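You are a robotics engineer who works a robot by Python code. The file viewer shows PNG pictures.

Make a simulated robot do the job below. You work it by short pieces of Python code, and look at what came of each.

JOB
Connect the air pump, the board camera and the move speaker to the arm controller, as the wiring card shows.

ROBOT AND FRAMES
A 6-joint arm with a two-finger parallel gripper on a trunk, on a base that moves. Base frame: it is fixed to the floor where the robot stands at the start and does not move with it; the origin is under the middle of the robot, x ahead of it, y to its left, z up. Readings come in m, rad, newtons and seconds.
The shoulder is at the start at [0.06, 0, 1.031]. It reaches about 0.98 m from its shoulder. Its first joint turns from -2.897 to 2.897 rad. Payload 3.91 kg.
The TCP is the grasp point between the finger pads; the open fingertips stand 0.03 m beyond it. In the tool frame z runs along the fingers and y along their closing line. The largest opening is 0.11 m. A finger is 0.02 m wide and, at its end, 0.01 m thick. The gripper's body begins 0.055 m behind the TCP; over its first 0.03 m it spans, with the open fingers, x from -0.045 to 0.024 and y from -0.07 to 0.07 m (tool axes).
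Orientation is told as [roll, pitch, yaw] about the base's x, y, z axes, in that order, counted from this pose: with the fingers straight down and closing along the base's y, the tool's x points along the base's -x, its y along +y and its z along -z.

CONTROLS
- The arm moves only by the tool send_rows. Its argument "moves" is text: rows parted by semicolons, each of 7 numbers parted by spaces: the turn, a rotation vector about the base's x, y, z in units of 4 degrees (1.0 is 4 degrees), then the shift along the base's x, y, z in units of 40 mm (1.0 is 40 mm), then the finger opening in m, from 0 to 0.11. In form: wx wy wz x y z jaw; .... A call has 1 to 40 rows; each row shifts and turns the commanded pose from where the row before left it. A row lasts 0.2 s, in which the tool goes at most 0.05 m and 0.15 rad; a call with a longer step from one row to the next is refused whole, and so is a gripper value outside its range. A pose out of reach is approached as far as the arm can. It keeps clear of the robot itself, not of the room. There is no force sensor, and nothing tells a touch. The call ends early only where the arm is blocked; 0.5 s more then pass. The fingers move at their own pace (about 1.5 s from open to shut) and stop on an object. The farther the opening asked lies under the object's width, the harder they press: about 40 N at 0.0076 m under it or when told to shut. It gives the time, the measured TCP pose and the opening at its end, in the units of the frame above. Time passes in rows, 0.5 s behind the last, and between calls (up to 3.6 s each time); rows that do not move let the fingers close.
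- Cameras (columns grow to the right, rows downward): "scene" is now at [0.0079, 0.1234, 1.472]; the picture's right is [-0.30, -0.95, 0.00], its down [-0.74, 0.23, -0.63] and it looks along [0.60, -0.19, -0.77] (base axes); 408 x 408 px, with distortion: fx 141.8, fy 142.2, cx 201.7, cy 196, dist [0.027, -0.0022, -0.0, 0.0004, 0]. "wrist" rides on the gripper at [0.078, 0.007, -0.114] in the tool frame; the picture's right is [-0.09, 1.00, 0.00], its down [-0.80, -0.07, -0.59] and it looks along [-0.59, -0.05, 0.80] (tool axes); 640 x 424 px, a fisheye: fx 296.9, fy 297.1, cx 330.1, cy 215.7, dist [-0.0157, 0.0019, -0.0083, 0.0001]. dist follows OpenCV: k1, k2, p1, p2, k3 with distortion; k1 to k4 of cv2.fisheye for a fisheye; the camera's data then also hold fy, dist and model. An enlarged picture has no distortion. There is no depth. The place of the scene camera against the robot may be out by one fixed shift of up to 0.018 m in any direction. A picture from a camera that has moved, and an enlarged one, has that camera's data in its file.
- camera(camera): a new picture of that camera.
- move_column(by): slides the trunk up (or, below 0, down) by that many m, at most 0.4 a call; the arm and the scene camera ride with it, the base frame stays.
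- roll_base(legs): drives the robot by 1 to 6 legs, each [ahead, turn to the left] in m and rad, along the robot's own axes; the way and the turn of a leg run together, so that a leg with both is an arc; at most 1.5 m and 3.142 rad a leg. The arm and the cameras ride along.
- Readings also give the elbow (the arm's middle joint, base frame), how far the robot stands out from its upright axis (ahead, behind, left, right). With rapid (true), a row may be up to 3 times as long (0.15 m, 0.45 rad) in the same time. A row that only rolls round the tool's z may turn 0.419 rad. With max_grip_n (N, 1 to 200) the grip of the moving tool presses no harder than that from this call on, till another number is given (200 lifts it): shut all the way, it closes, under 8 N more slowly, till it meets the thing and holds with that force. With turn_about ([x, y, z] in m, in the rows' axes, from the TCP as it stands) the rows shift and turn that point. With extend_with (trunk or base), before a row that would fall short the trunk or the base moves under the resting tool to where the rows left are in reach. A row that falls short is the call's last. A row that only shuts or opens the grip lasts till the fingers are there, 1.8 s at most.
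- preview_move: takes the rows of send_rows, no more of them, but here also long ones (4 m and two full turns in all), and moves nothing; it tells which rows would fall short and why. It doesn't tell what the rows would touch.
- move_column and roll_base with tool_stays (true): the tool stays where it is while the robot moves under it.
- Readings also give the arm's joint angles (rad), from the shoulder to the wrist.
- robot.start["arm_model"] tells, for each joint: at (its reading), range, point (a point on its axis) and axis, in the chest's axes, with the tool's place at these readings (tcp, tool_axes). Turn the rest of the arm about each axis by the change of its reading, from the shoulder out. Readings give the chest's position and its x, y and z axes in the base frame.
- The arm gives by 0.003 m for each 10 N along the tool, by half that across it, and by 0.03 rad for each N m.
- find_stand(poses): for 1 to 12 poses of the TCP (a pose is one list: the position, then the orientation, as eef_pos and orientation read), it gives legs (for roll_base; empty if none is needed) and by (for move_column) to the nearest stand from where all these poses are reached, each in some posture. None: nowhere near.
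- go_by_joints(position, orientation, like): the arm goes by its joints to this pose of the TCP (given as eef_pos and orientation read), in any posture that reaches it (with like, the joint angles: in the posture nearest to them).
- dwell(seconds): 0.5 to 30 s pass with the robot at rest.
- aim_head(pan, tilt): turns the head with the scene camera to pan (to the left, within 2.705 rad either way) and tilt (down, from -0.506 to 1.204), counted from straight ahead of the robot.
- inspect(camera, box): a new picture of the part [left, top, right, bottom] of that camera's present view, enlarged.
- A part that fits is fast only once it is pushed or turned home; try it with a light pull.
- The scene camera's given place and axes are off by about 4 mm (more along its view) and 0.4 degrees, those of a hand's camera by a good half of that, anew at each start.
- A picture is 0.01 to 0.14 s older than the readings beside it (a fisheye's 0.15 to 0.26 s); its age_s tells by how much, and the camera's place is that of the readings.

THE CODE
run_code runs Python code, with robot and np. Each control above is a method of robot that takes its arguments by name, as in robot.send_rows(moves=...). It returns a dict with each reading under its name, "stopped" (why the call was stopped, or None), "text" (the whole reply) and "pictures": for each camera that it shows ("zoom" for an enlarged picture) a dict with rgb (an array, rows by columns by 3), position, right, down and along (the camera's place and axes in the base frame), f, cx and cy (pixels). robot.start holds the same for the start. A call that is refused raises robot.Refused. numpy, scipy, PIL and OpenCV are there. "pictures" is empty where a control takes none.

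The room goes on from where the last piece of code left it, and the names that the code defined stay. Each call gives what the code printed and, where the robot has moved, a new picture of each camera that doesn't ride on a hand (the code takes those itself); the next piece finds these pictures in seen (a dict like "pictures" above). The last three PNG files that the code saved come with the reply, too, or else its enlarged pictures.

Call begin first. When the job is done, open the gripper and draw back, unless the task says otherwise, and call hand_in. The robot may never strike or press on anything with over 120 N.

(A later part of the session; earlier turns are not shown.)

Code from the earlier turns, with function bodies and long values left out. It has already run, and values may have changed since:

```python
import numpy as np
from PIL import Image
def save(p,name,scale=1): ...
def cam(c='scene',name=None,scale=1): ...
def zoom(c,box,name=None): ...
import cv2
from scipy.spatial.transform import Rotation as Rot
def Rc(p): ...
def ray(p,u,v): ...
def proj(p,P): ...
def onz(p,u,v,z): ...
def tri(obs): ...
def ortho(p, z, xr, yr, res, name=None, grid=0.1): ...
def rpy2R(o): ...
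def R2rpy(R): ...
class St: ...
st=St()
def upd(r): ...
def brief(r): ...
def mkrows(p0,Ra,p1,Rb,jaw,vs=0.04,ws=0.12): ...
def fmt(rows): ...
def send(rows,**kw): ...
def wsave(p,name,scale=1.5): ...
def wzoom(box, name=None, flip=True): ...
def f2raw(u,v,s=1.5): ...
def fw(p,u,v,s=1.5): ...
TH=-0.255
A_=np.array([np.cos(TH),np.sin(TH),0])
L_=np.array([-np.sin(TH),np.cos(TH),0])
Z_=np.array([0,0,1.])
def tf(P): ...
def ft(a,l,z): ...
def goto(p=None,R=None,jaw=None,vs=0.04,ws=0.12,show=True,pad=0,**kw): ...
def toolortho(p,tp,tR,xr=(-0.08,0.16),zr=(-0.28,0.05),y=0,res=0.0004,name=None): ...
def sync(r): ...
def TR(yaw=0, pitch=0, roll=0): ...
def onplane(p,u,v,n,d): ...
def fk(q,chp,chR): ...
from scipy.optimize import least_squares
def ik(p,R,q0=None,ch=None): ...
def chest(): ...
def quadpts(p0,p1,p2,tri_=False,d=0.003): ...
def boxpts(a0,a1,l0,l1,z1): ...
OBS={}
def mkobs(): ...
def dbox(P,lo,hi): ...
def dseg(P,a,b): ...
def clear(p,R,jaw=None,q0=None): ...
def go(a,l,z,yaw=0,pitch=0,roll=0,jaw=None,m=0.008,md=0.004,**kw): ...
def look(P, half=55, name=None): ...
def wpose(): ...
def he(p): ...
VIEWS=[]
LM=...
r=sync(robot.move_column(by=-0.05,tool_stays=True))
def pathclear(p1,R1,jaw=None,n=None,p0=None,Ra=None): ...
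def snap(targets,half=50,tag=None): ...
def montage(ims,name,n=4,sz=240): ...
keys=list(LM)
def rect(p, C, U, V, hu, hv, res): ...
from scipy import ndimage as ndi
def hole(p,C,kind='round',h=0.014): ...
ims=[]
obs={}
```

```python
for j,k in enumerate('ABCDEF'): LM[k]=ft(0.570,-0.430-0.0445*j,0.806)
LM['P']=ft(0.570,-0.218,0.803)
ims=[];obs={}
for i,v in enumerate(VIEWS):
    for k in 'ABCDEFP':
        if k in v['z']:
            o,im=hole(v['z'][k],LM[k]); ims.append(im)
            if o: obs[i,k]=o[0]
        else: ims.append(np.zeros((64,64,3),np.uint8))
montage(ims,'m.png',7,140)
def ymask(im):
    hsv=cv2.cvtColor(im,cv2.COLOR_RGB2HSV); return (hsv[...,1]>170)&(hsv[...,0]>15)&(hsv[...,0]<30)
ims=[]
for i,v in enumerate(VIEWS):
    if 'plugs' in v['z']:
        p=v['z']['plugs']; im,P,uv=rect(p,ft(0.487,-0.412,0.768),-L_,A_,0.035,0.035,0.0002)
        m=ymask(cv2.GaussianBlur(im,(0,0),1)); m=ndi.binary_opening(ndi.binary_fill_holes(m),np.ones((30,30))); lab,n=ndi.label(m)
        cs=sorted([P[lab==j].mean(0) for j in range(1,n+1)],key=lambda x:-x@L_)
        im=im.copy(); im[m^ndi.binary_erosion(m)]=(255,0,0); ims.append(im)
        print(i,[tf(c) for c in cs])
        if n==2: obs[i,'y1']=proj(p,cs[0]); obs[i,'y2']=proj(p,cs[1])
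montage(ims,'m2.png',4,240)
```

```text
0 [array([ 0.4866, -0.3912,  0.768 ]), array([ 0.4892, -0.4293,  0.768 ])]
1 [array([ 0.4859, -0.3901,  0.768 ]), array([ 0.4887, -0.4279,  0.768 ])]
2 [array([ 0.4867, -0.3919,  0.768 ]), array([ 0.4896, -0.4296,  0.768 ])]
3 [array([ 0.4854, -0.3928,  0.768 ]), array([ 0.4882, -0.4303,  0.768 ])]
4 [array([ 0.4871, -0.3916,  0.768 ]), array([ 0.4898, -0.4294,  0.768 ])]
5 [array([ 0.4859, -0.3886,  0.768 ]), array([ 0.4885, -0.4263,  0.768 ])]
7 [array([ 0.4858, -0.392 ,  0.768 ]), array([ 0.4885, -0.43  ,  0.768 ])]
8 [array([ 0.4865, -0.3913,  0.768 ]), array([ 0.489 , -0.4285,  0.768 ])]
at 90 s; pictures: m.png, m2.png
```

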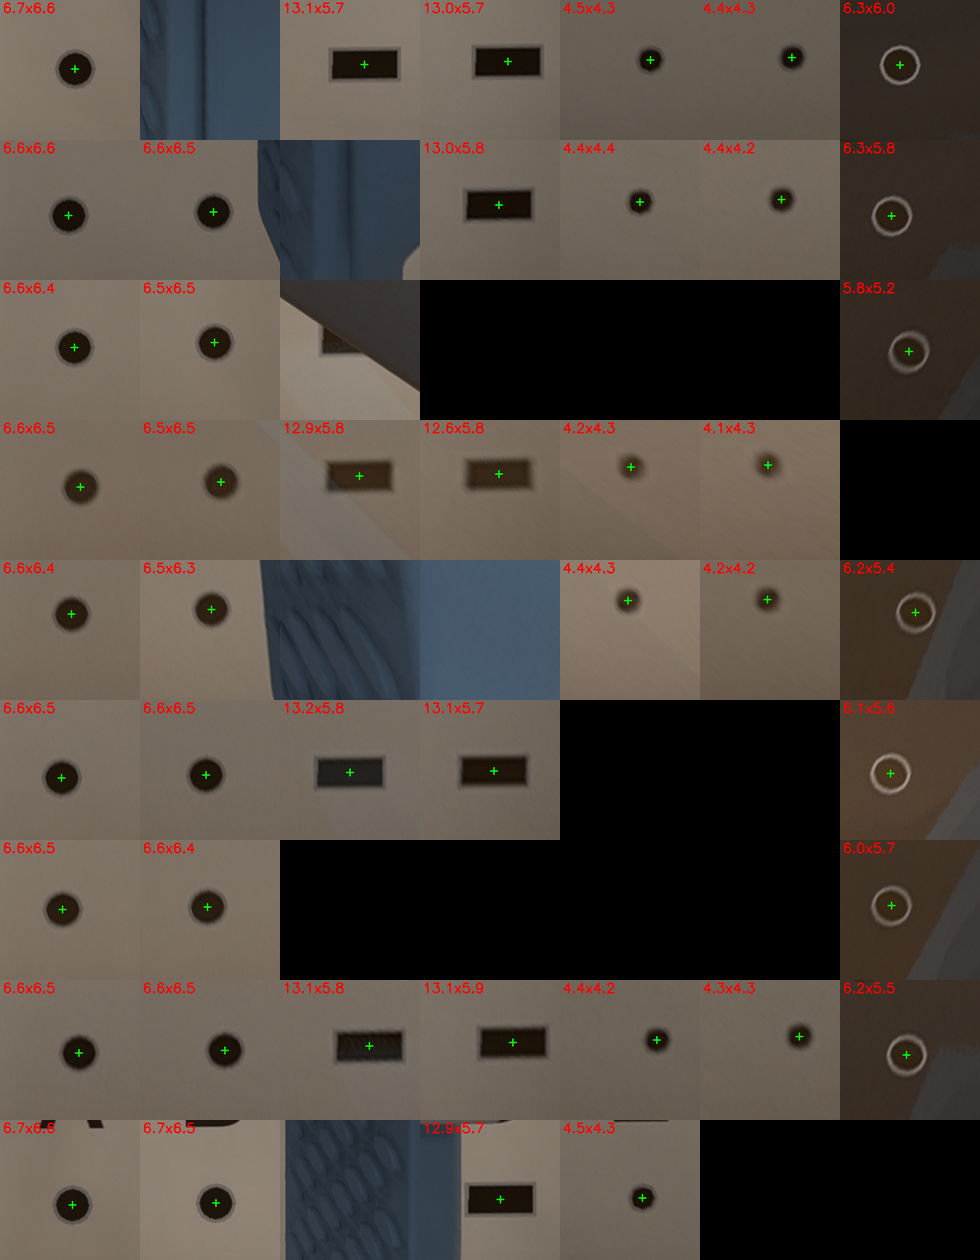

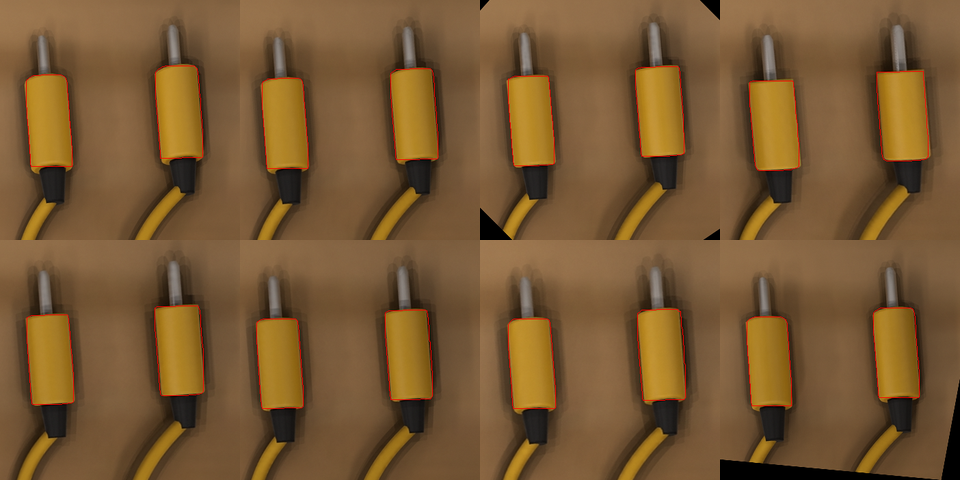

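```python
def camray(p,uv):
    d=np.array([(uv[0]-p['cx'])/p['f'],(uv[1]-p['cy'])/p['f'],1]); return d/np.linalg.norm(d)
RAYS={}
for (i,k),uv in obs.items():
    p=VIEWS[i]['z']['plugs' if k[0]=='y' else k]; RAYS[i,k]=camray(p,uv)
CRg=Rot.from_matrix([v['tR'].T@Rc(v['raw']) for v in VIEWS]).mean().as_matrix()
CPg=np.mean([(v['raw']['position']-v['tp'])@v['tR'] for v in VIEWS],0); print(CPg)
def toolest(v):
    # average of the independent readings of the tool pose
    Rr=Rc(v['raw'])@CRg.T; pf,Rf,_=fk(v['q'],*v['ch'])
    R=Rot.from_matrix([v['tR'],Rr,Rf]).mean().as_matrix()
    return (v['tp']+v['raw']['position']-R@CPg+pf)/3,R
def BA(VIEWS,RAYS,X0,sp=0.0005,sr=0.0012,verbose=True):
    names=sorted({k for _,k in RAYS}); n=len(VIEWS); T0=[toolest(v) for v in VIEWS]
    def unpack(x):
        cp=CPg+x[:3]; cr=Rot.from_rotvec(x[3:6]).as_matrix()@CRg
        T=[(T0[i][0]+x[6+6*i:9+6*i],Rot.from_rotvec(x[9+6*i:12+6*i]).as_matrix()@T0[i][1]) for i in range(n)]
        X={k:X0[k]+x[6+6*n+3*j:9+6*n+3*j] for j,k in enumerate(names)}
        return cp,cr,T,X
    def f(x):
        cp,cr,T,X=unpack(x); r=[x[:3]/0.003,x[3:6]/0.005]
        for i in range(n): r+= [x[6+6*i:9+6*i]/sp,x[9+6*i:12+6*i]/sr]
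        for (i,k),d in RAYS.items():
            p,R=T[i]; q=cr.T@(R.T@(X[k]-p)-cp); q/=np.linalg.norm(q); r.append((q-d)/(0.0012 if k[0]=='y' else 0.0002))
        return np.concatenate(r)
    s=least_squares(f,np.zeros(6+6*n+3*len(names)),x_scale=0.001,loss='soft_l1',f_scale=3)
    cov=np.linalg.inv(s.jac.T@s.jac); sd=np.sqrt(np.diag(cov))
    if verbose:
        print('cost',s.cost,len(s.fun)-len(s.x),'dHE',s.x[:6],'sd',sd[:6])
    return unpack(s.x)+(s,)
X0=dict(LM); X0['y1']=ft(0.486,-0.391,0.768); X0['y2']=ft(0.489,-0.429,0.768)
cpC,crC,T,X,s=BA(VIEWS,RAYS,X0)
for k in X: print(k,tf(X[k]))
for i,v in enumerate(VIEWS): print(i,'true-cmd',tf(T[i][0]-v['cp'])*1000,Rot.from_matrix(T[i][1]@v['cR'].T).as_rotvec()*1000,'corr',s.x[6+6*i:12+6*i]*1000)
print(np.abs(s.fun[6+6*len(VIEWS):]).mean())
```

```text
[ 0.0768  0.0069 -0.1139]
cost 40.298113683669854 156 dHE [ 0.0033 -0.001  -0.0018 -0.0034  0.0007  0.0021] sd [0.0004 0.0005 0.0015 0.0015 0.0011 0.0032]
A [ 0.5683 -0.4317  0.804 ]
B [ 0.5686 -0.4778  0.8038]
C [ 0.5688 -0.5241  0.8036]
D [ 0.5689 -0.5702  0.8036]
E [ 0.5693 -0.6166  0.8032]
F [ 0.5694 -0.6627  0.8032]
P [ 0.5675 -0.2165  0.8044]
y1 [ 0.4834 -0.3911  0.7671]
y2 [ 0.4861 -0.4293  0.7666]
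0 true-cmd [-0.1555 -0.812  -0.7532] [-1.47    1.5358  1.9344] corr [ 1.1014 -0.4298 -0.915   0.3422 -0.0277 -0.038 ]
1 true-cmd [ 0.0187 -1.0091  0.0305] [-1.1392  1.6013  1.5807] corr [ 0.6028 -0.3224 -0.2911 -0.205  -0.2545 -1.0377]
2 true-cmd [-0.4589 -0.6978 -0.7681] [ 0.3921  1.4712 -2.4077] corr [-0.668  -0.247   0.1832  1.3474 -0.1472 -2.148 ]
3 true-cmd [ 0.0789 -1.5305 -0.8588] [-1.9773  0.4892 -2.3978] corr [ 0.0606  0.2554 -0.584  -0.779   0.3248 -2.1827]
4 true-cmd [-0.8735 -0.398  -0.7498] [-0.6034 -0.008   0.5673] corr [-0.0564  0.7255 -0.1336 -0.5408  0.1814  2.236 ]
5 true-cmd [-1.4087 -1.1971  0.7698] [-2.2724 -3.919   0.2992] corr [-0.4143 -0.0878  0.5476 -0.3381  0.1135  1.9998]
6 true-cmd [-0.7033 -1.3998 -0.9467] [-4.3953 -0.5877  0.8365] corr [-0.2986  0.0061 -0.0639  0.0292  0.2678  0.8016]
7 true-cmd [-0.3445 -1.1859 -0.203 ] [-1.4218  1.5211 -4.1001] corr [ 0.2234  0.2711  0.3967  0.2902 -0.459  -0.7625]
8 true-cmd [-0.3416 -2.707   0.6689] [-0.5478 -1.8415 -2.5905] corr [-0.3817 -0.1184  0.833   0.6256 -0.0581  0.9303]
0.3377085394256885
at 90 s; pictures: none, as the robot has not moved
```

```python
CP=cpC; CR=crC
def fixcam(p,tp,tR):
    d=dict(p); R=tR@CR; d.update(position=tp+tR@CP,right=R[:,0],down=R[:,1],along=R[:,2]); return d
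def toolcam(p): return fixcam(p,np.zeros(3),np.eye(3))
def lookt(Pt,half=50,name=None): return look(st.p+st.R@np.array(Pt),half,name)
go(0.50,-0.39,0.90,pad=1)
F1=lookt([0,0.057,0.02],30); F2=lookt([0,-0.057,0.02],30); o1=st.r['opening']
go(0.50,-0.39,0.90,jaw=0.02,pad=2)
F3=lookt([0,0.0,0.02],50); o2=st.r['opening']
def drawfing(p,o):
    im=p['rgb'].copy(); c=toolcam(p)
    for s in(1,-1):
        P=np.array([[0.01,s*o/2,0.0],[0.01,s*o/2,0.03],[-0.01,s*o/2,0.03],[-0.01,s*o/2,0.0]])
        cv2.polylines(im,[np.int32(proj(c,P)*16)],False,(255,255,0),1,cv2.LINE_AA,4)
    return im[::-1,::-1]
montage([drawfing(F1,o1),drawfing(F2,o1)],'m.png',2,640); Image.fromarray(drawfing(F3,o2)).save('z.png'); print(o1,o2,F1['f'],F3['f'])
```

```text
t 90.5 at [ 0.4997 -0.3937  0.8988] rpy [-0.002 -0.004 -0.003] open 0.1103 {'card': ('body', 0.035), 'dev': ('fing', 0.041), 'parts': ('fing', 0.058)}
t 92.5 at [ 0.4998 -0.3923  0.899 ] rpy [-0.002 -0.002 -0.003] open 0.0202 {'card': ('body', 0.035), 'dev': ('fing', 0.061), 'parts': ('fing', 0.069)}
0.1103 0.0202 2387.5 1830.6
at 93 s; pictures: scene, m.png, z.png
```

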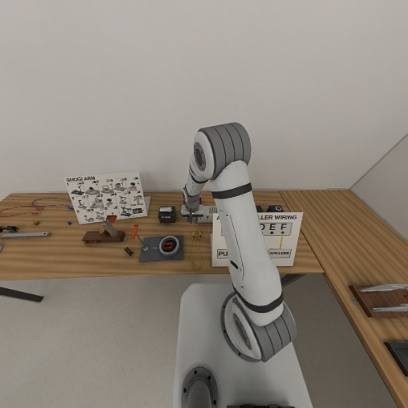

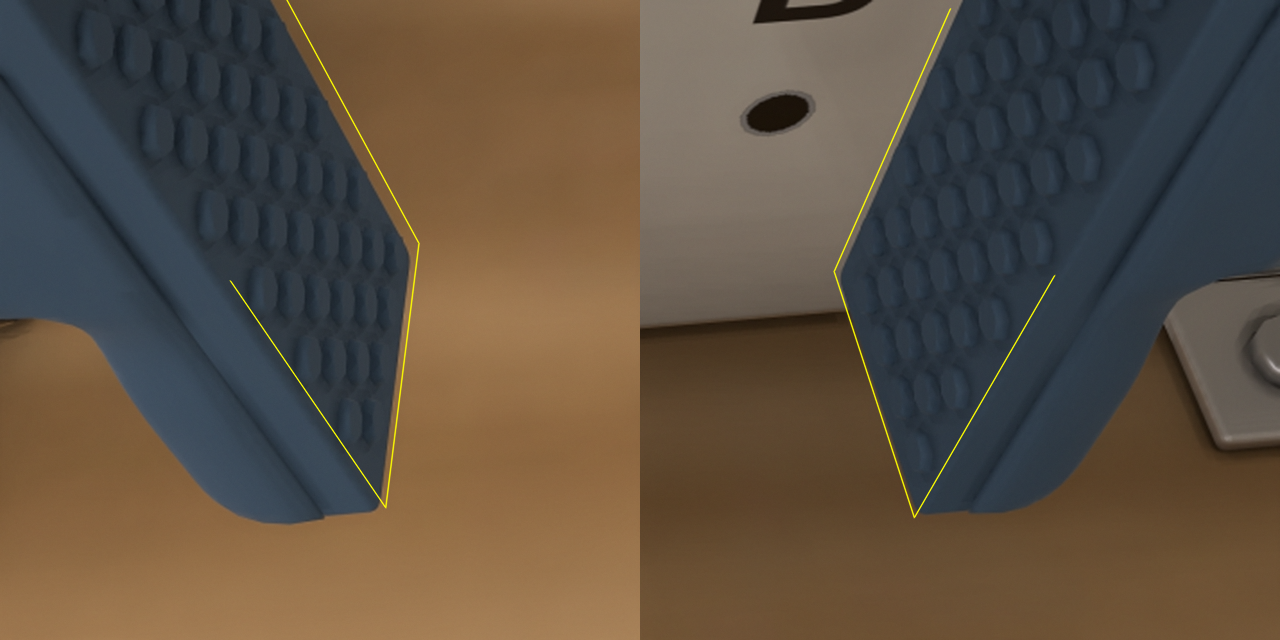

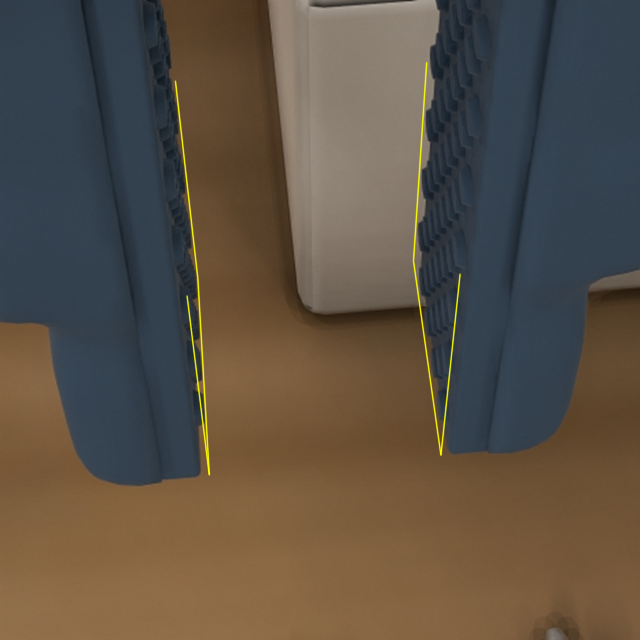

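```python
def fl(p,u,v): return (p,p['rgb'].shape[1]-1-u,p['rgb'].shape[0]-1-v)
def shifted(p,dy):
    c=toolcam(p); c['position']=c['position']-np.array([0,dy,0]); return c
print(tri([fl(shifted(F1,o1/2),380,511),fl(shifted(F3,o2/2),200,476)]), tri([fl(shifted(F2,-o1/2),279,514),fl(shifted(F3,-o2/2),450,453)]))
print(tri([fl(shifted(F1,o1/2),324,518),fl(shifted(F3,o2/2),160,480)]), tri([fl(shifted(F2,-o1/2),333,513),fl(shifted(F3,-o2/2),490,451)]))
def gridrect(p,C,U,V,hu,hv,res,name=None,step=0.005,lab=None):
    im,P,uv=rect(p,C,U,V,hu,hv,res); im=im.copy()
    cu,cv_=C@U,C@V
    for u in np.arange(np.ceil((cu-hu)/step)*step,cu+hu,step):
        c=int(round((u-cu+hu)/res)); cv2.putText(im,'%d'%round(u*1000),(c-12,10),0,0.35,(0,255,255),1)
        for v in np.arange(np.ceil((cv_-hv)/step)*step,cv_+hv,step):
            r=int(round((cv_+hv-v)/res)); cv2.drawMarker(im,(c,r),(0,255,255),cv2.MARKER_CROSS,3,1); cv2.putText(im,'%d'%round(v*1000),(0,r+4),0,0.35,(0,255,255),1)
    if name: Image.fromarray(im).save(name)
    return im
p=fixcam(VIEWS[8]['z']['plugs'],*T[8])
gridrect(p,ft(0.485,-0.41,0.767),-L_,A_,0.032,0.032,0.0001,'g.png')
p=fixcam(VIEWS[3]['z']['plugs'],*T[3])
gridrect(p,ft(0.485,-0.41,0.767),-L_,A_,0.032,0.032,0.0001,'g2.png');
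```

```text
(array([0.0095, 0.0008, 0.0314]), [0.0001, 0.0001]) (array([ 0.0091, -0.001 ,  0.0315]), [0.0001, 0.0001])
(array([0.0098, 0.0043, 0.031 ]), [0.0001, 0.0001]) (array([ 0.0096, -0.0045,  0.0309]), [0.0, 0.0])
at 93 s; pictures: g.png, g2.png
```

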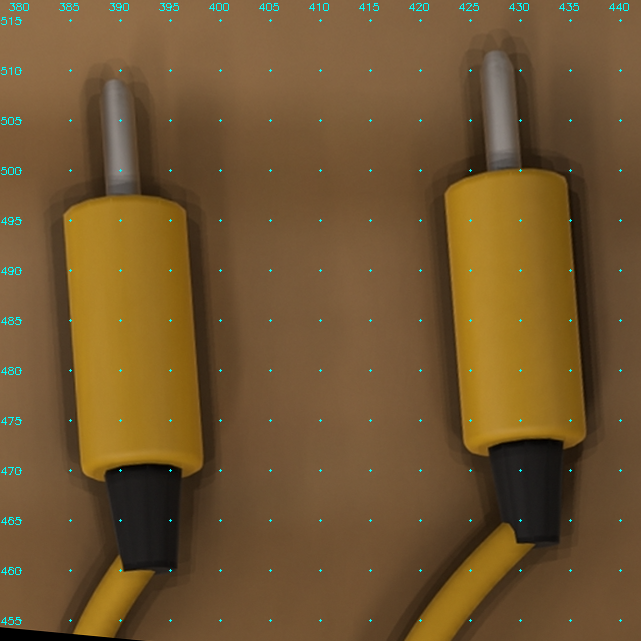

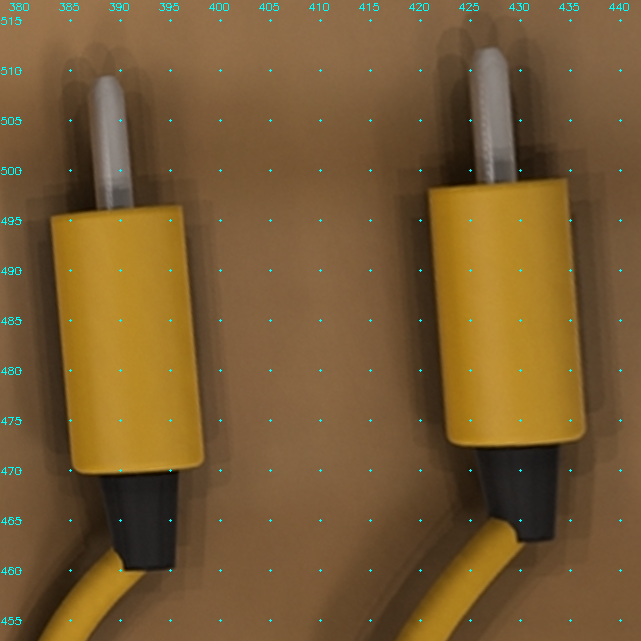

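```python
TZ=0.761; TIPZ=0.031
def now():
    v={'raw':cam('wrist'),'tp':st.p.copy(),'tR':st.R.copy(),'q':st.r['joint angles'],'ch':chest()}
    st.raw=v['raw']; st.T=toolest(v); return st.T
def toolrect(p,z,name=None,cx=-0.005,hu=0.025,hv=0.035,res=0.0001,step=0.005):
    # plan view in tool frame on plane z; up = -x (forward), right = -y
    return gridrect(toolcam(p),np.array([cx,0,z]),np.array([0,-1.,0]),np.array([-1.,0,0]),hu,hv,res,name,step)
yaw=0.073; fr=np.array([0.4988,-0.4285]); g=fr-0.015*np.array([np.cos(yaw),np.sin(yaw)])
go(g[0],g[1]+0.001,0.86,yaw,jaw=0.03)
go(g[0],g[1]+0.001,0.815,yaw,vs=0.015,pad=3)
tp,tR=now(); print(tf(tp),R2rpy(tR)-[0,0,TH])
Z=look(ft(g[0]+0.005,g[1],0.767),55,'z.png')
toolrect(Z,tp[2]-0.767,'g.png'); wsave(st.raw,'w.png')
```

```text
t 93.5 at [ 0.4826 -0.4316  0.8585] rpy [ 0.    -0.001  0.069] open 0.03 {'card': ('wrist', 0.027), 'dev': ('fing', 0.061), 'parts': ('fing', 0.082)}
t 94.8 at [ 0.4845 -0.43    0.8132] rpy [-0.002 -0.001  0.069] open 0.03 {'card': ('wrist', 0.017), 'dev': ('body', 0.045), 'parts': ('fing', 0.062)}
[ 0.4839 -0.4297  0.8129] [-0.0011 -0.0016  0.0702]
at 95 s; pictures: scene, z.png, g.png, w.png
```

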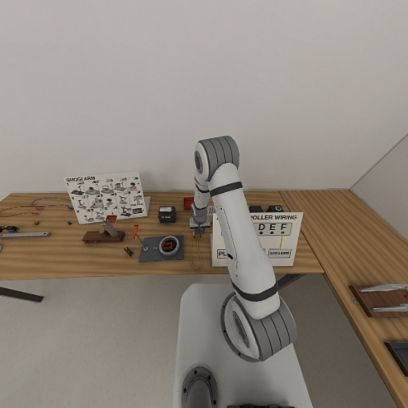

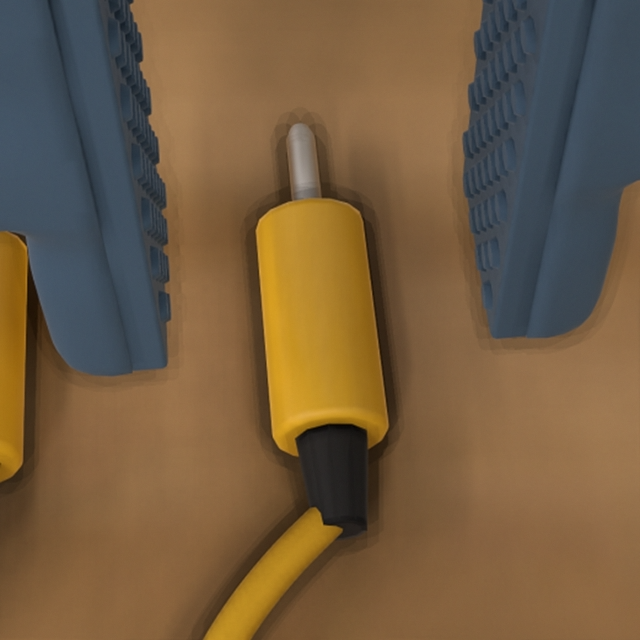

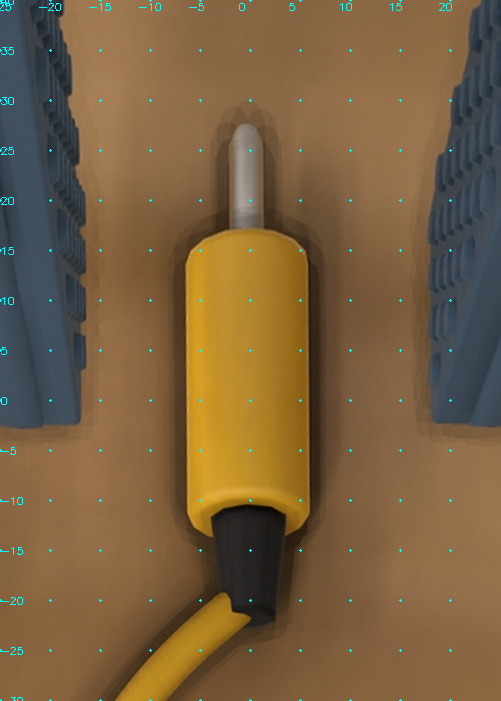

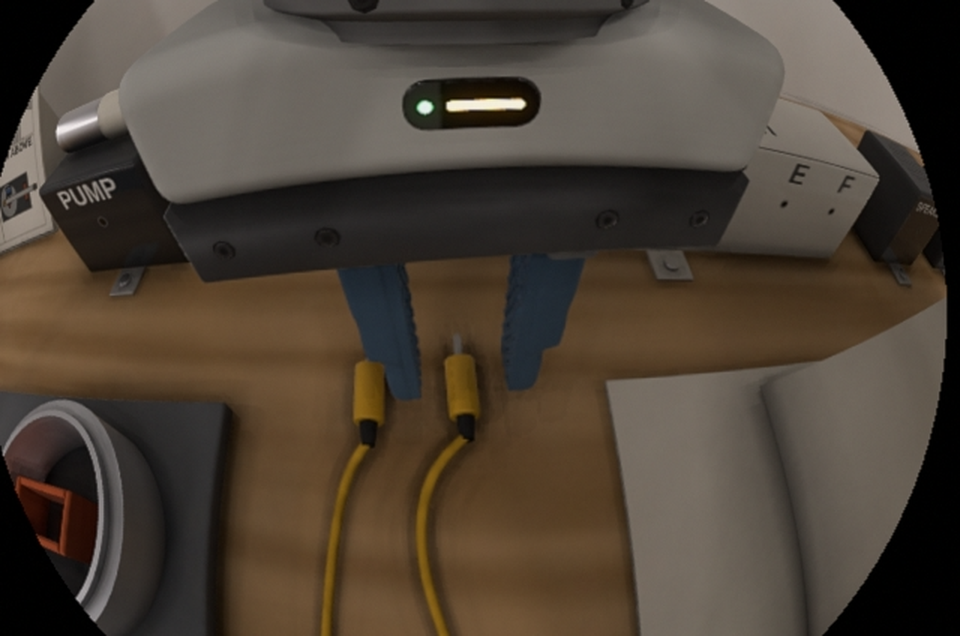

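```python
go(g[0]-0.0005,g[1]+0.0012,0.7955,yaw,vs=0.007,pad=3,m=0.006)
tp,tR=now(); print(tf(tp),R2rpy(tR)-[0,0,TH])
def cylpts(F,d,x0,x1,r,n=48):
    d=d/np.linalg.norm(d); e1=np.cross(d,[0,0,1.]); e1/=np.linalg.norm(e1); e2=np.cross(d,e1); t=np.linspace(0,2*np.pi,n,endpoint=False)
    ring=r*(np.outer(np.cos(t),e1)+np.outer(np.sin(t),e2)); return np.vstack([F+d*x0+ring,F+d*x1+ring])
def hullof(c,P): return cv2.convexHull(proj(c,P).astype(np.float32))[:,0]
def drawplug(p,F,d,name=None,dims=(0.026,0.006,0.0135,0.00175)):
    c=toolcam(p); im=p['rgb'].copy()
    for P in (cylpts(F,d,-dims[0],0,dims[1]),cylpts(F,d,0,dims[2],dims[3])):
        cv2.polylines(im,[np.int32(hullof(c,P)*16)],True,(0,255,255),1,cv2.LINE_AA,4)
    if name: Image.fromarray(im[::-1,::-1]).save(name)
    return im
Zg0=lookt([-0.005,0,0.027],50,'z.png')
toolrect(Zg0,tp[2]-0.767,'g.png');
```

```text
t 96.1 at [ 0.4834 -0.4292  0.7949] rpy [-0.002 -0.001  0.069] open 0.03 {'card': ('wrist', 0.018), 'dev': ('body', 0.036), 'parts': ('fing', 0.061)}
[ 0.4836 -0.4298  0.7944] [-0.0016 -0.002   0.0703]
at 96 s; pictures: scene, z.png, g.png
```

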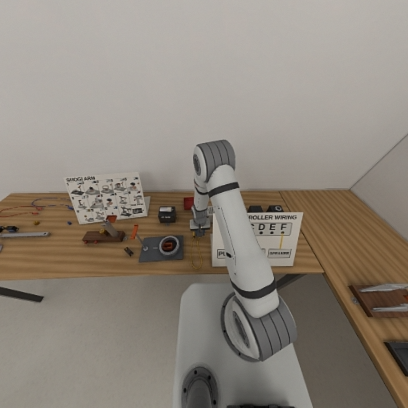

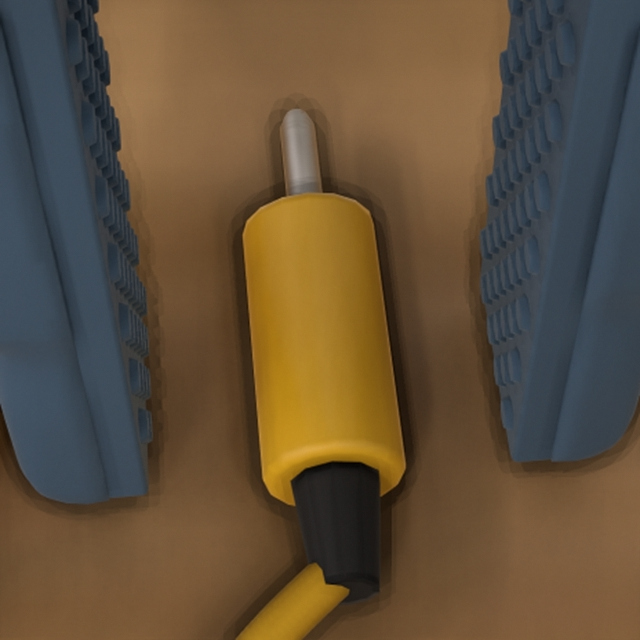

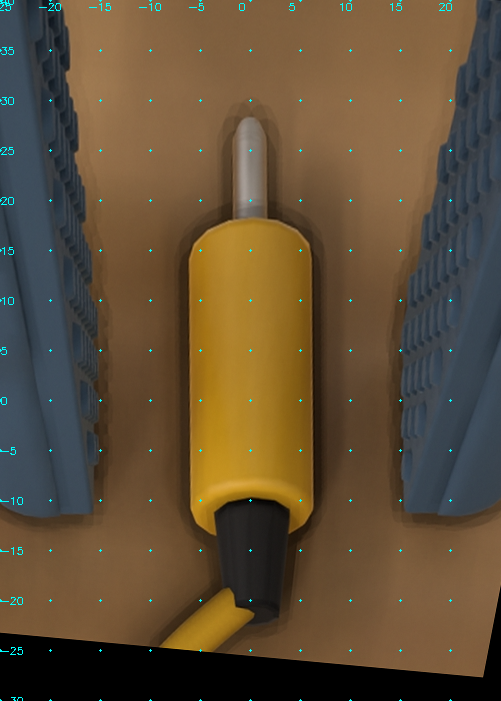

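```python
r=goto(jaw=0.0); r=goto(pad=2)
Zg1=lookt([-0.005,0,0.027],50,'z.png')
go(g[0]+0.005,g[1]+0.0012,0.83,yaw,vs=0.01,pad=3,m=0.006)
Zg2=lookt([-0.005,0,0.027],50,'z2.png')
tp,tR=now(); wsave(st.raw,'w.png')
```

```text
t 97.1 pos [0.3596, -0.5374, 0.7947] rpy [-0.002, -0.001, -0.186] open 0.0109 q [-0.365, 0.81, 0.0, 2.108, -0.007, 0.222, 0.286] stopped None
t 97.8 pos [0.3596, -0.5373, 0.7947] rpy [-0.002, -0.001, -0.186] open 0.0109 q [-0.365, 0.81, 0.0, 2.108, -0.007, 0.222, 0.286] stopped None
t 99.3 at [ 0.4881 -0.4297  0.8287] rpy [-0.002 -0.001  0.069] open 0.0109 {'card': ('fore', 0.019), 'dev': ('body', 0.036), 'parts': ('body', 0.064)}
at 99 s; pictures: scene, z.png, z2.png, w.png
```

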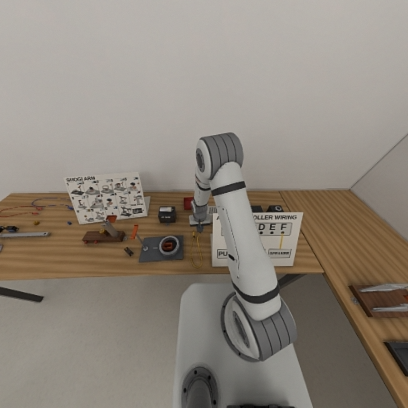

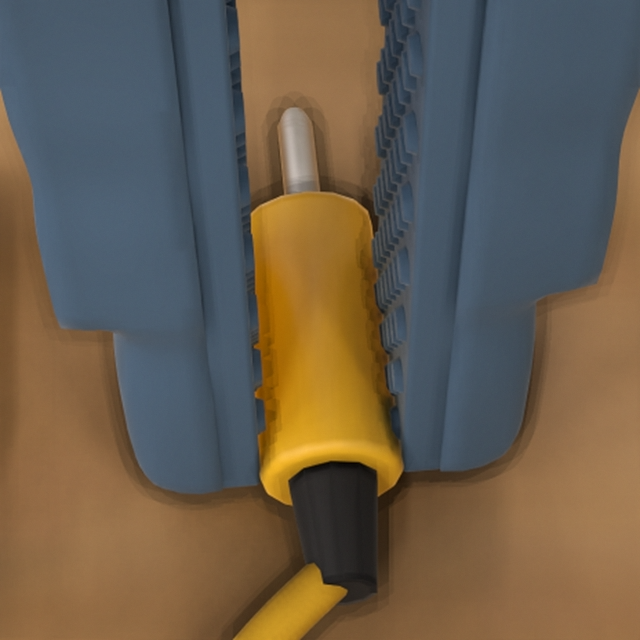

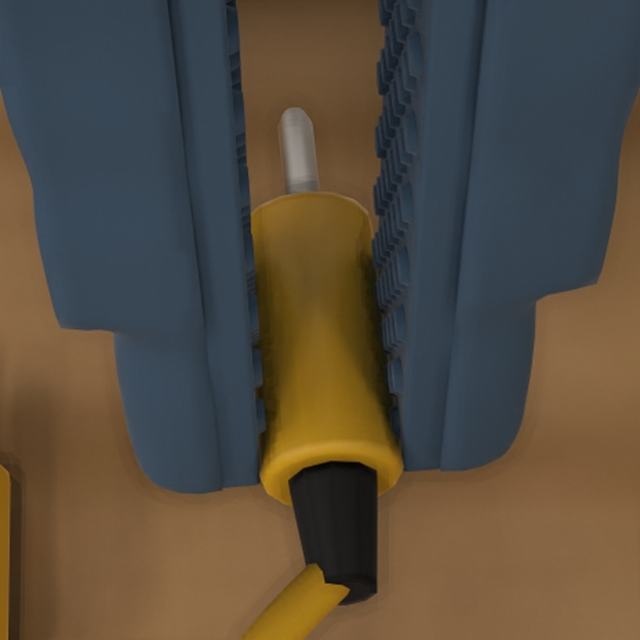

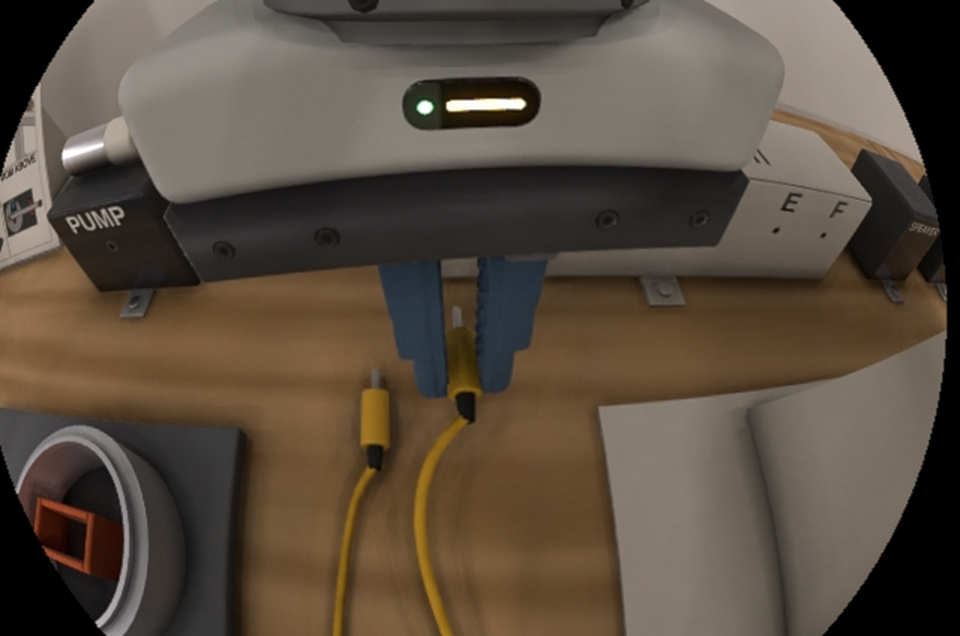

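```python
def mkobs():
    OBS['card']=np.vstack([quadpts((0.306,-0.488,TZ),(0.452,-0.488,1.03),(0.306,-0.894,TZ))]+[quadpts((0.477,l,TZ),(0.42,l,0.966),(0.306,l,TZ),True) for l in(-0.577,-0.81)])
    OBS['dev']=np.vstack([boxpts(0.568,0.64,-0.697,-0.397,0.846),boxpts(0.568,0.65,-0.835,-0.75,0.85),boxpts(0.568,0.65,-0.97,-0.885,0.868),boxpts(0.567,0.66,-0.28,-0.16,0.885)])
    OBS['parts']=np.vstack([boxpts(0.34,0.47,-0.34,-0.1,TZ+0.012),boxpts(0.345,0.45,-0.30,-0.20,TZ+0.055),boxpts(0.35,0.43,-0.16,-0.11,TZ+0.2)])
mkobs()
go(0.532,-0.45,0.833,-0.5,vs=0.015,ws=0.1)
go(0.532,-0.55,0.833,-0.5,vs=0.015,pad=2)
tp,tR=now(); wsave(st.raw,'w.png')
go(0.532,-0.655,0.833,-0.5,vs=0.015,pad=2)
tp,tR=now(); wsave(st.raw,'w2.png')
```

```text
t 101.0 at [ 0.533  -0.4504  0.831 ] rpy [-0.002  0.003 -0.499] open 0.0109 {'card': ('wrist', 0.021), 'dev': ('fing', 0.021), 'parts': ('fing', 0.081)}
t 102.9 at [ 0.5314 -0.55    0.8324] rpy [-0.008 -0.003 -0.504] open 0.0109 {'card': ('cam', 0.018), 'dev': ('fing', 0.021), 'parts': ('fing', 0.115)}
t 104.8 at [ 0.531  -0.6561  0.8319] rpy [-0.009 -0.003 -0.504] open 0.0109 {'card': ('cam', 0.013), 'dev': ('fing', 0.021), 'parts': ('body', 0.19)}
at 105 s; pictures: scene, w.png, w2.png
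```

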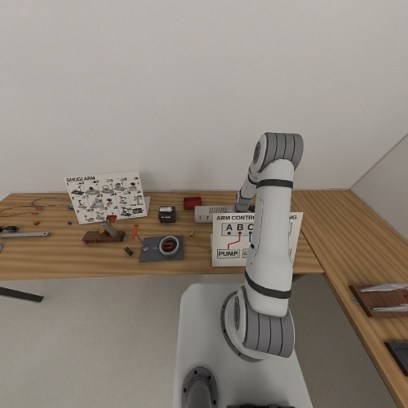

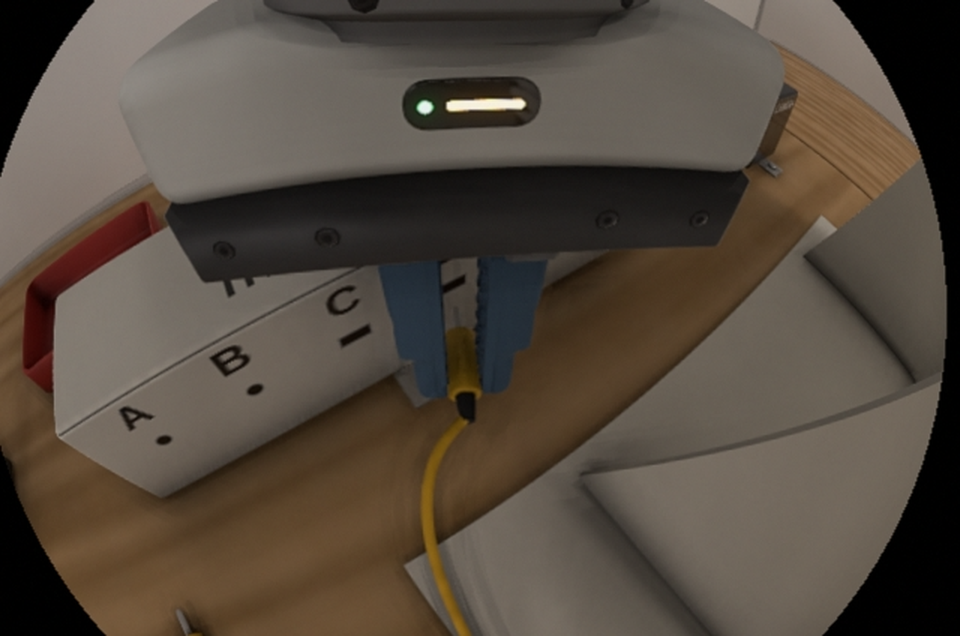

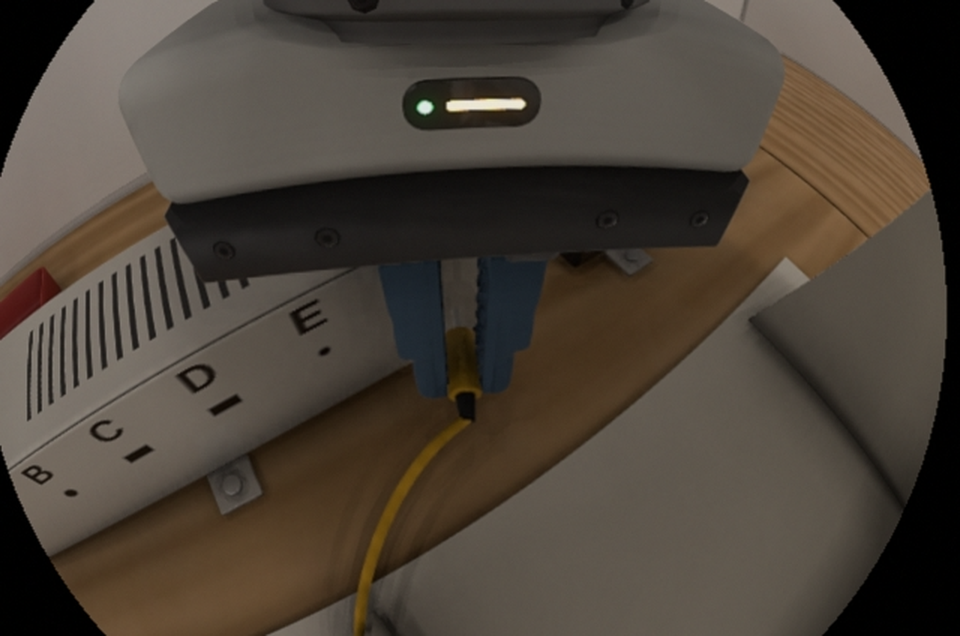

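```python
for k in 'ABCDEFP': LM[k]=X[k]
def pnp(keys,T0=None,sp=0.0007,sr=0.002,show='m.png',half=45,extra={}):
    T0=T0 or now(); rays={}; ims=[]; Zs={}
    for k in keys:
        p=look(LM[k],half); c=fixcam(p,*T0); o,im=hole(c,LM[k],h=0.011); ims.append(im); Zs[k]=p
        if o: rays[k]=camray(p,o[0])
    rays.update(extra)
    def f(x):
        p=T0[0]+x[:3]; R=Rot.from_rotvec(x[3:]).as_matrix()@T0[1]; r=[x[:3]/sp,x[3:]/sr]
        for k,d in rays.items():
            q=CR.T@(R.T@(LM[k]-p)-CP); r.append((q/np.linalg.norm(q)-d)/0.0004)
        return np.concatenate(r)
    s=least_squares(f,np.zeros(6),x_scale=0.001)
    T=(T0[0]+s.x[:3],Rot.from_rotvec(s.x[3:]).as_matrix()@T0[1])
    print('pnp',list(rays),'corr',tf(s.x[:3])*1000,s.x[3:]*1000,'res',np.abs(s.fun[6:]).max().round(2),'tool',tf(T[0]),R2rpy(T[1])-[0,0,TH])
    if show: montage(ims,show,len(ims),160)
    st.Tv=T; st.Zs=Zs; return T
go(0.536,-0.662,0.832,0.004,vs=0.01,ws=0.08,pad=3)
tp,tR=now(); wsave(st.raw,'w.png')
Tv=pnp('CDEF',(tp,tR))
tipT=np.array([-0.0283,0.0001,0.0274])
print('tip-socket',tf(Tv[0]+Tv[1]@tipT-LM['F'])*1000)
Z=lookt([-0.026,0,0.027],30,'z.png')
```

```text
t 106.9 at [ 0.5366 -0.6605  0.8312] rpy [-0.006  0.001  0.001] open 0.0109 {'card': ('cam', 0.013), 'dev': ('fing', 0.021), 'parts': ('body', 0.271)}
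pnp ['C', 'D', 'E', 'F'] corr [ 1.0522 -1.4683 -0.1967] [-0.6095 -0.039  -0.136 ] res 2.08 tool [ 0.5372 -0.6627  0.8312] [-0.0062  0.0011 -0.0001]
tip-socket [-3.8499 -0.0423  0.5888]
at 107 s; pictures: scene, w.png, m.png, z.png
```

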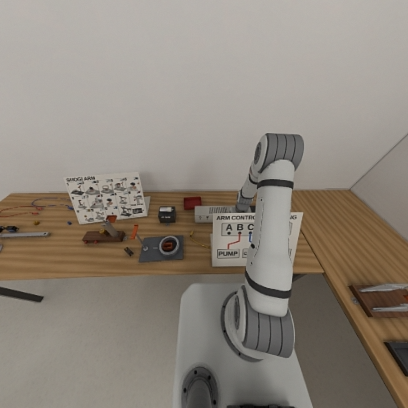

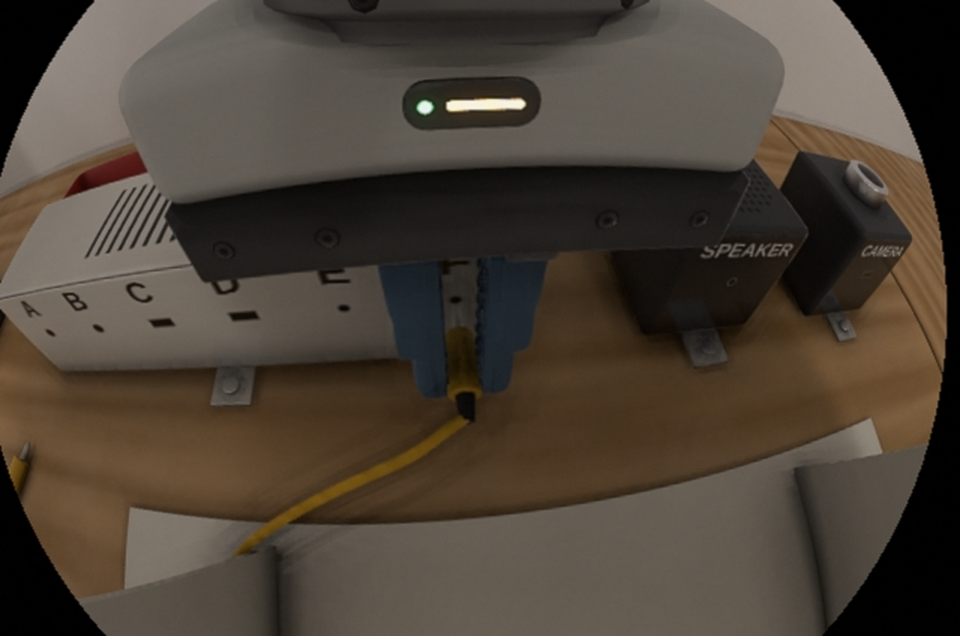

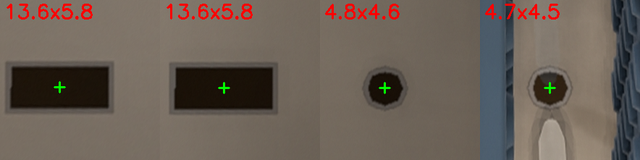

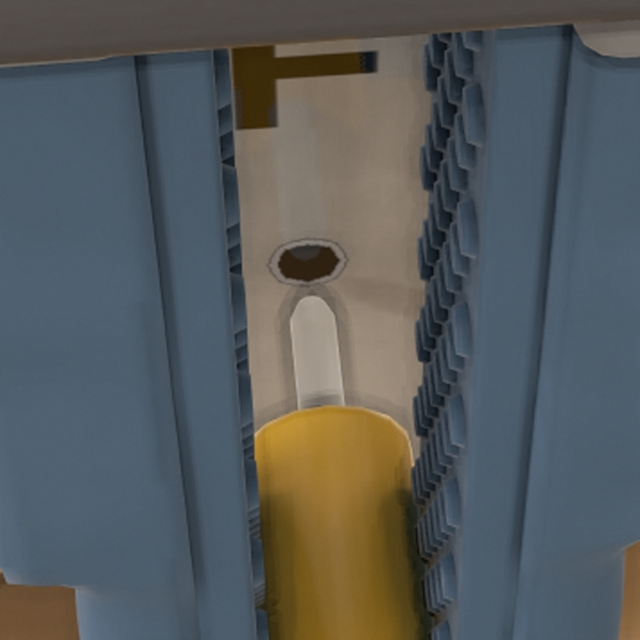

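```python
def nudge(da=0,dl=0,dz=0,vs=0.002,pad=2,dyaw=0,dpitch=0,droll=0,**kw):
    R=Rot.from_rotvec(dyaw*Z_+dpitch*L_+droll*A_).as_matrix()@st.cR
    r=goto(st.cp+ft(da,dl,dz)/1000,R,vs=vs,pad=pad,show=False,**kw)
    print('t',r['time'],'cmd',tf(st.cp),'read-cmd',tf(st.p-st.cp)*1000,'rpy',np.array(r['orientation'])-[0,0,TH],'open',r['opening']); return r
ims=[]
for d in (2,2,2):
    nudge(d); Tv=pnp('CDE',show=None); print('tip-socket',tf(Tv[0]+Tv[1]@tipT-LM['F'])*1000)
    ims.append(lookt([-0.026,0,0.027],25)['rgb'][::-1,::-1])
montage(ims,'m.png',3,480)
```

```text
t 107.6 cmd [ 0.538 -0.662  0.832] read-cmd [ 0.5434 -0.1672 -2.1   ] rpy [-0.006  0.001  0.001] open 0.0109
pnp ['C', 'D', 'E'] corr [ 0.2151 -0.8396  0.3692] [-0.4839 -0.0146 -0.845 ] res 1.7 tool [ 0.5388 -0.6629  0.8312] [-0.0069  0.0006 -0.0017]
tip-socket [-2.3183 -0.2922  0.6721]
t 108.4 cmd [ 0.54  -0.662  0.832] read-cmd [-0.4972  0.9096 -1.6   ] rpy [-0.006  0.001  0.001] open 0.0109
pnp ['C', 'D', 'E'] corr [ 0.7255 -1.5323  0.5957] [-0.7293 -0.1306 -0.9116] res 1.61 tool [ 0.5401 -0.6628  0.8318] [-0.0062  0.0012 -0.001 ]
tip-socket [-1.0029 -0.1863  1.1932]
t 109.1 cmd [ 0.542 -0.662  0.832] read-cmd [-1.3741  0.169  -0.5   ] rpy [-0.007  0.004 -0.001] open 0.0109
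pnp ['C', 'D', 'E'] corr [ 0.4707 -1.1251  0.4276] [-0.3383 -0.1246 -1.0462] res 1.36 tool [ 0.5407 -0.6628  0.8318] [-0.0072  0.0044 -0.0019]
tip-socket [-0.5035 -0.2303  1.1251]
at 109 s; pictures: scene, m.png
```

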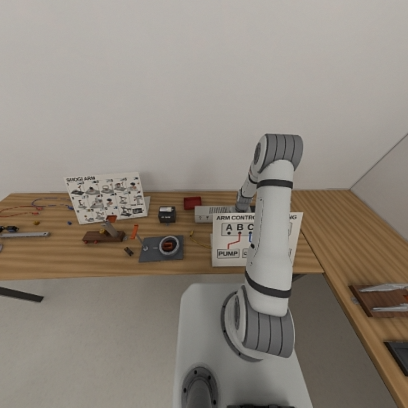

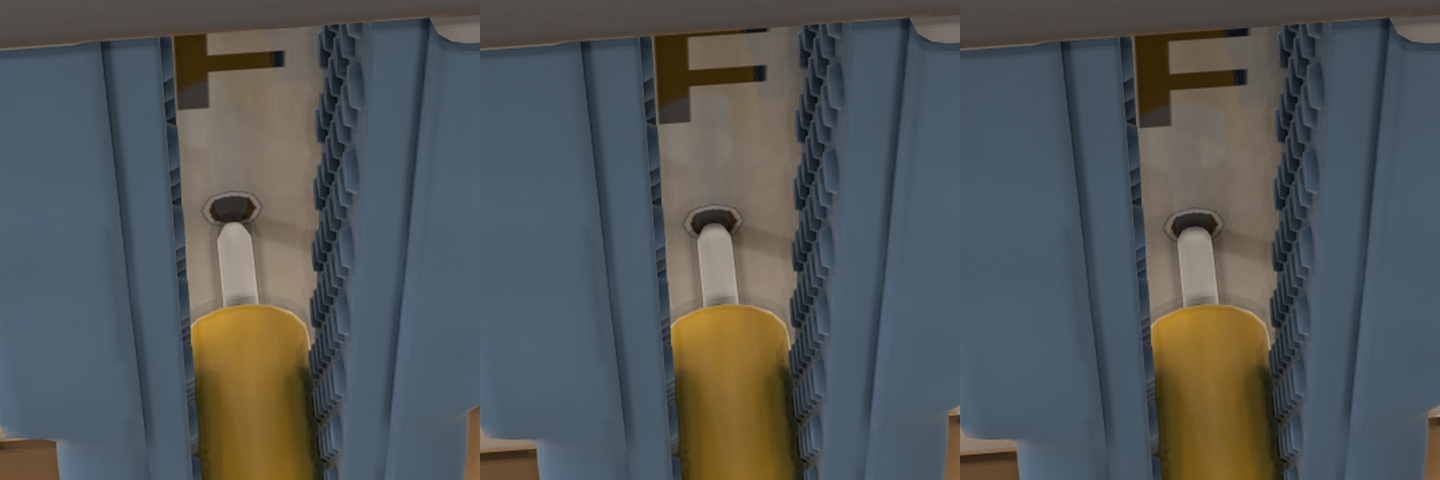

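```python
nudge(-5); nudge(0,0.2,1.8)
ims=[]
Tv=pnp('CDE',show=None); print('tip-socket',tf(Tv[0]+Tv[1]@tipT-LM['F'])*1000)
ims.append(lookt([-0.026,0,0.027],25)['rgb'][::-1,::-1])
for d in (3,2):
    nudge(d); Tv=pnp('CDE',show=None); print('tip-socket',tf(Tv[0]+Tv[1]@tipT-LM['F'])*1000)
    ims.append(lookt([-0.026,0,0.027],25)['rgb'][::-1,::-1])
montage([i[120:480,140:500] for i in ims],'m.png',3,480)
```

```text
t 110.2 cmd [ 0.537 -0.662  0.832] read-cmd [-0.1521 -0.4025 -1.9   ] rpy [-0.008  0.005  0.   ] open 0.0109
t 110.9 cmd [ 0.537  -0.6618  0.8338] read-cmd [ 0.3528 -0.1609 -1.8   ] rpy [-0.008  0.005  0.   ] open 0.0109
pnp ['C', 'D', 'E'] corr [ 0.8384 -0.3551  0.8398] [-0.4288 -0.3213 -0.7613] res 1.52 tool [ 0.5377 -0.6626  0.833 ] [-0.0067  0.0018 -0.0014]
tip-socket [-3.4213  0.0219  2.4084]
t 111.8 cmd [ 0.54   -0.6618  0.8338] read-cmd [ 0.1925 -0.3507 -1.    ] rpy [-0.008  0.005  0.   ] open 0.0109
pnp ['C', 'D', 'E'] corr [ 0.3129 -0.8608  0.3329] [-0.3137 -0.0731 -1.0363] res 1.44 tool [ 0.5405 -0.6632  0.833 ] [-0.0067  0.0019 -0.0012]
tip-socket [-0.6493 -0.6127  2.4148]
t 112.5 cmd [ 0.542  -0.6618  0.8338] read-cmd [-0.1542 -0.7465 -1.2   ] rpy [-0.005  0.004  0.   ] open 0.0109
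pnp ['C', 'D', 'E'] corr [-0.0552 -1.3215  0.4878] [ 0.216  -0.1538 -0.6632] res 1.08 tool [ 0.5416 -0.6631  0.8336] [-0.0056  0.0042 -0.0003]
tip-socket [ 0.4525 -0.4101  2.8978]
at 113 s; pictures: scene, m.png
```

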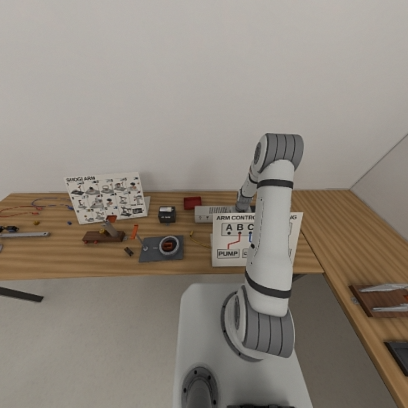

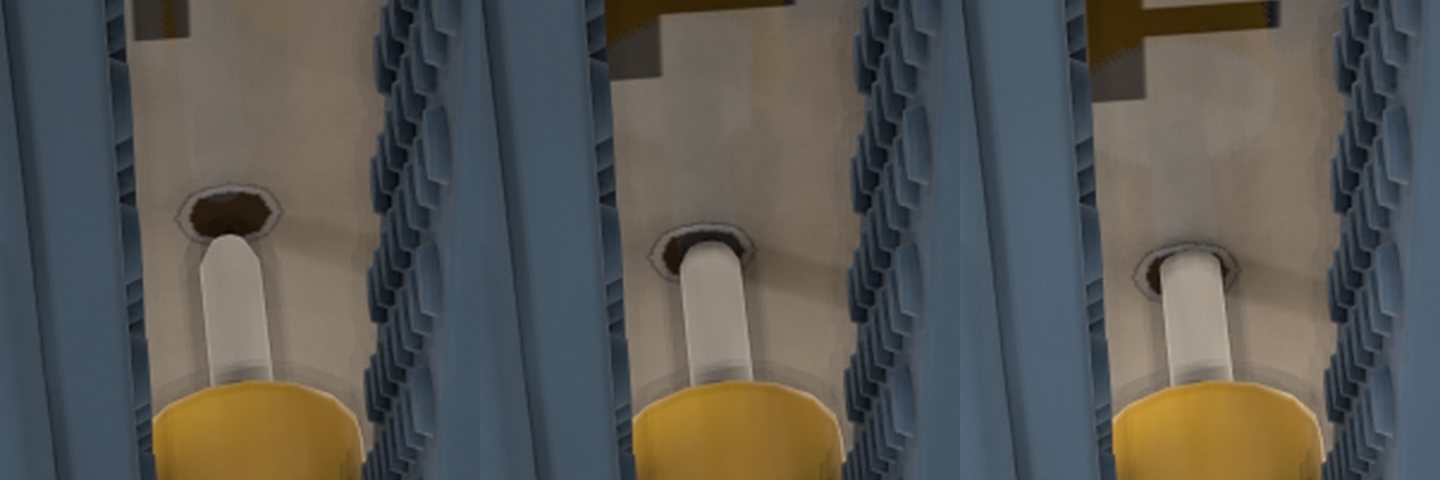

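```python
ims=[]
for d in ((1,0.4,-0.4),(2,0,0),(2,0,0)):
    nudge(*d); Tv=pnp('CDE',show=None); print('tip-socket',tf(Tv[0]+Tv[1]@tipT-LM['F'])*1000)
    ims.append(lookt([-0.026,0,0.027],25)['rgb'][::-1,::-1])
montage([i[160:520,140:500] for i in ims],'m.png',3,480)
```

```text
t 113.2 cmd [ 0.543  -0.6614  0.8334] read-cmd [-1.4569  0.0147 -0.5   ] rpy [-0.005  0.002  0.002] open 0.0109
pnp ['C', 'D', 'E'] corr [ 0.2947 -1.324  -0.1998] [-1.0539  0.2463 -1.1192] res 1.5 tool [ 0.5426 -0.6629  0.833 ] [-0.0053  0.0027  0.0006]
tip-socket [ 1.4906 -0.2085  2.395 ]
t 113.9 cmd [ 0.545  -0.6614  0.8334] read-cmd [-1.0253 -0.5915 -0.5   ] rpy [-0.005  0.007  0.   ] open 0.0109
pnp ['C', 'D', 'E'] corr [ 0.1132 -1.3331  0.3837] [ 0.1342 -0.1357 -1.4986] res 1.58 tool [ 0.5439 -0.6629  0.8334] [-0.006   0.0065 -0.0012]
tip-socket [ 2.6961 -0.2511  2.6393]
t 114.6 cmd [ 0.547  -0.6614  0.8334] read-cmd [-1.4477 -0.697  -1.6   ] rpy [-0.008  0.004  0.   ] open 0.0109
pnp ['C', 'D', 'E'] corr [ 0.3858 -1.0046  0.7016] [-0.4807 -0.1075 -0.264 ] res 1.5 tool [ 0.5463 -0.6628  0.8331] [-0.007   0.0029 -0.0013]
tip-socket [ 5.1845 -0.1928  2.4942]
at 115 s; pictures: scene, m.png
```

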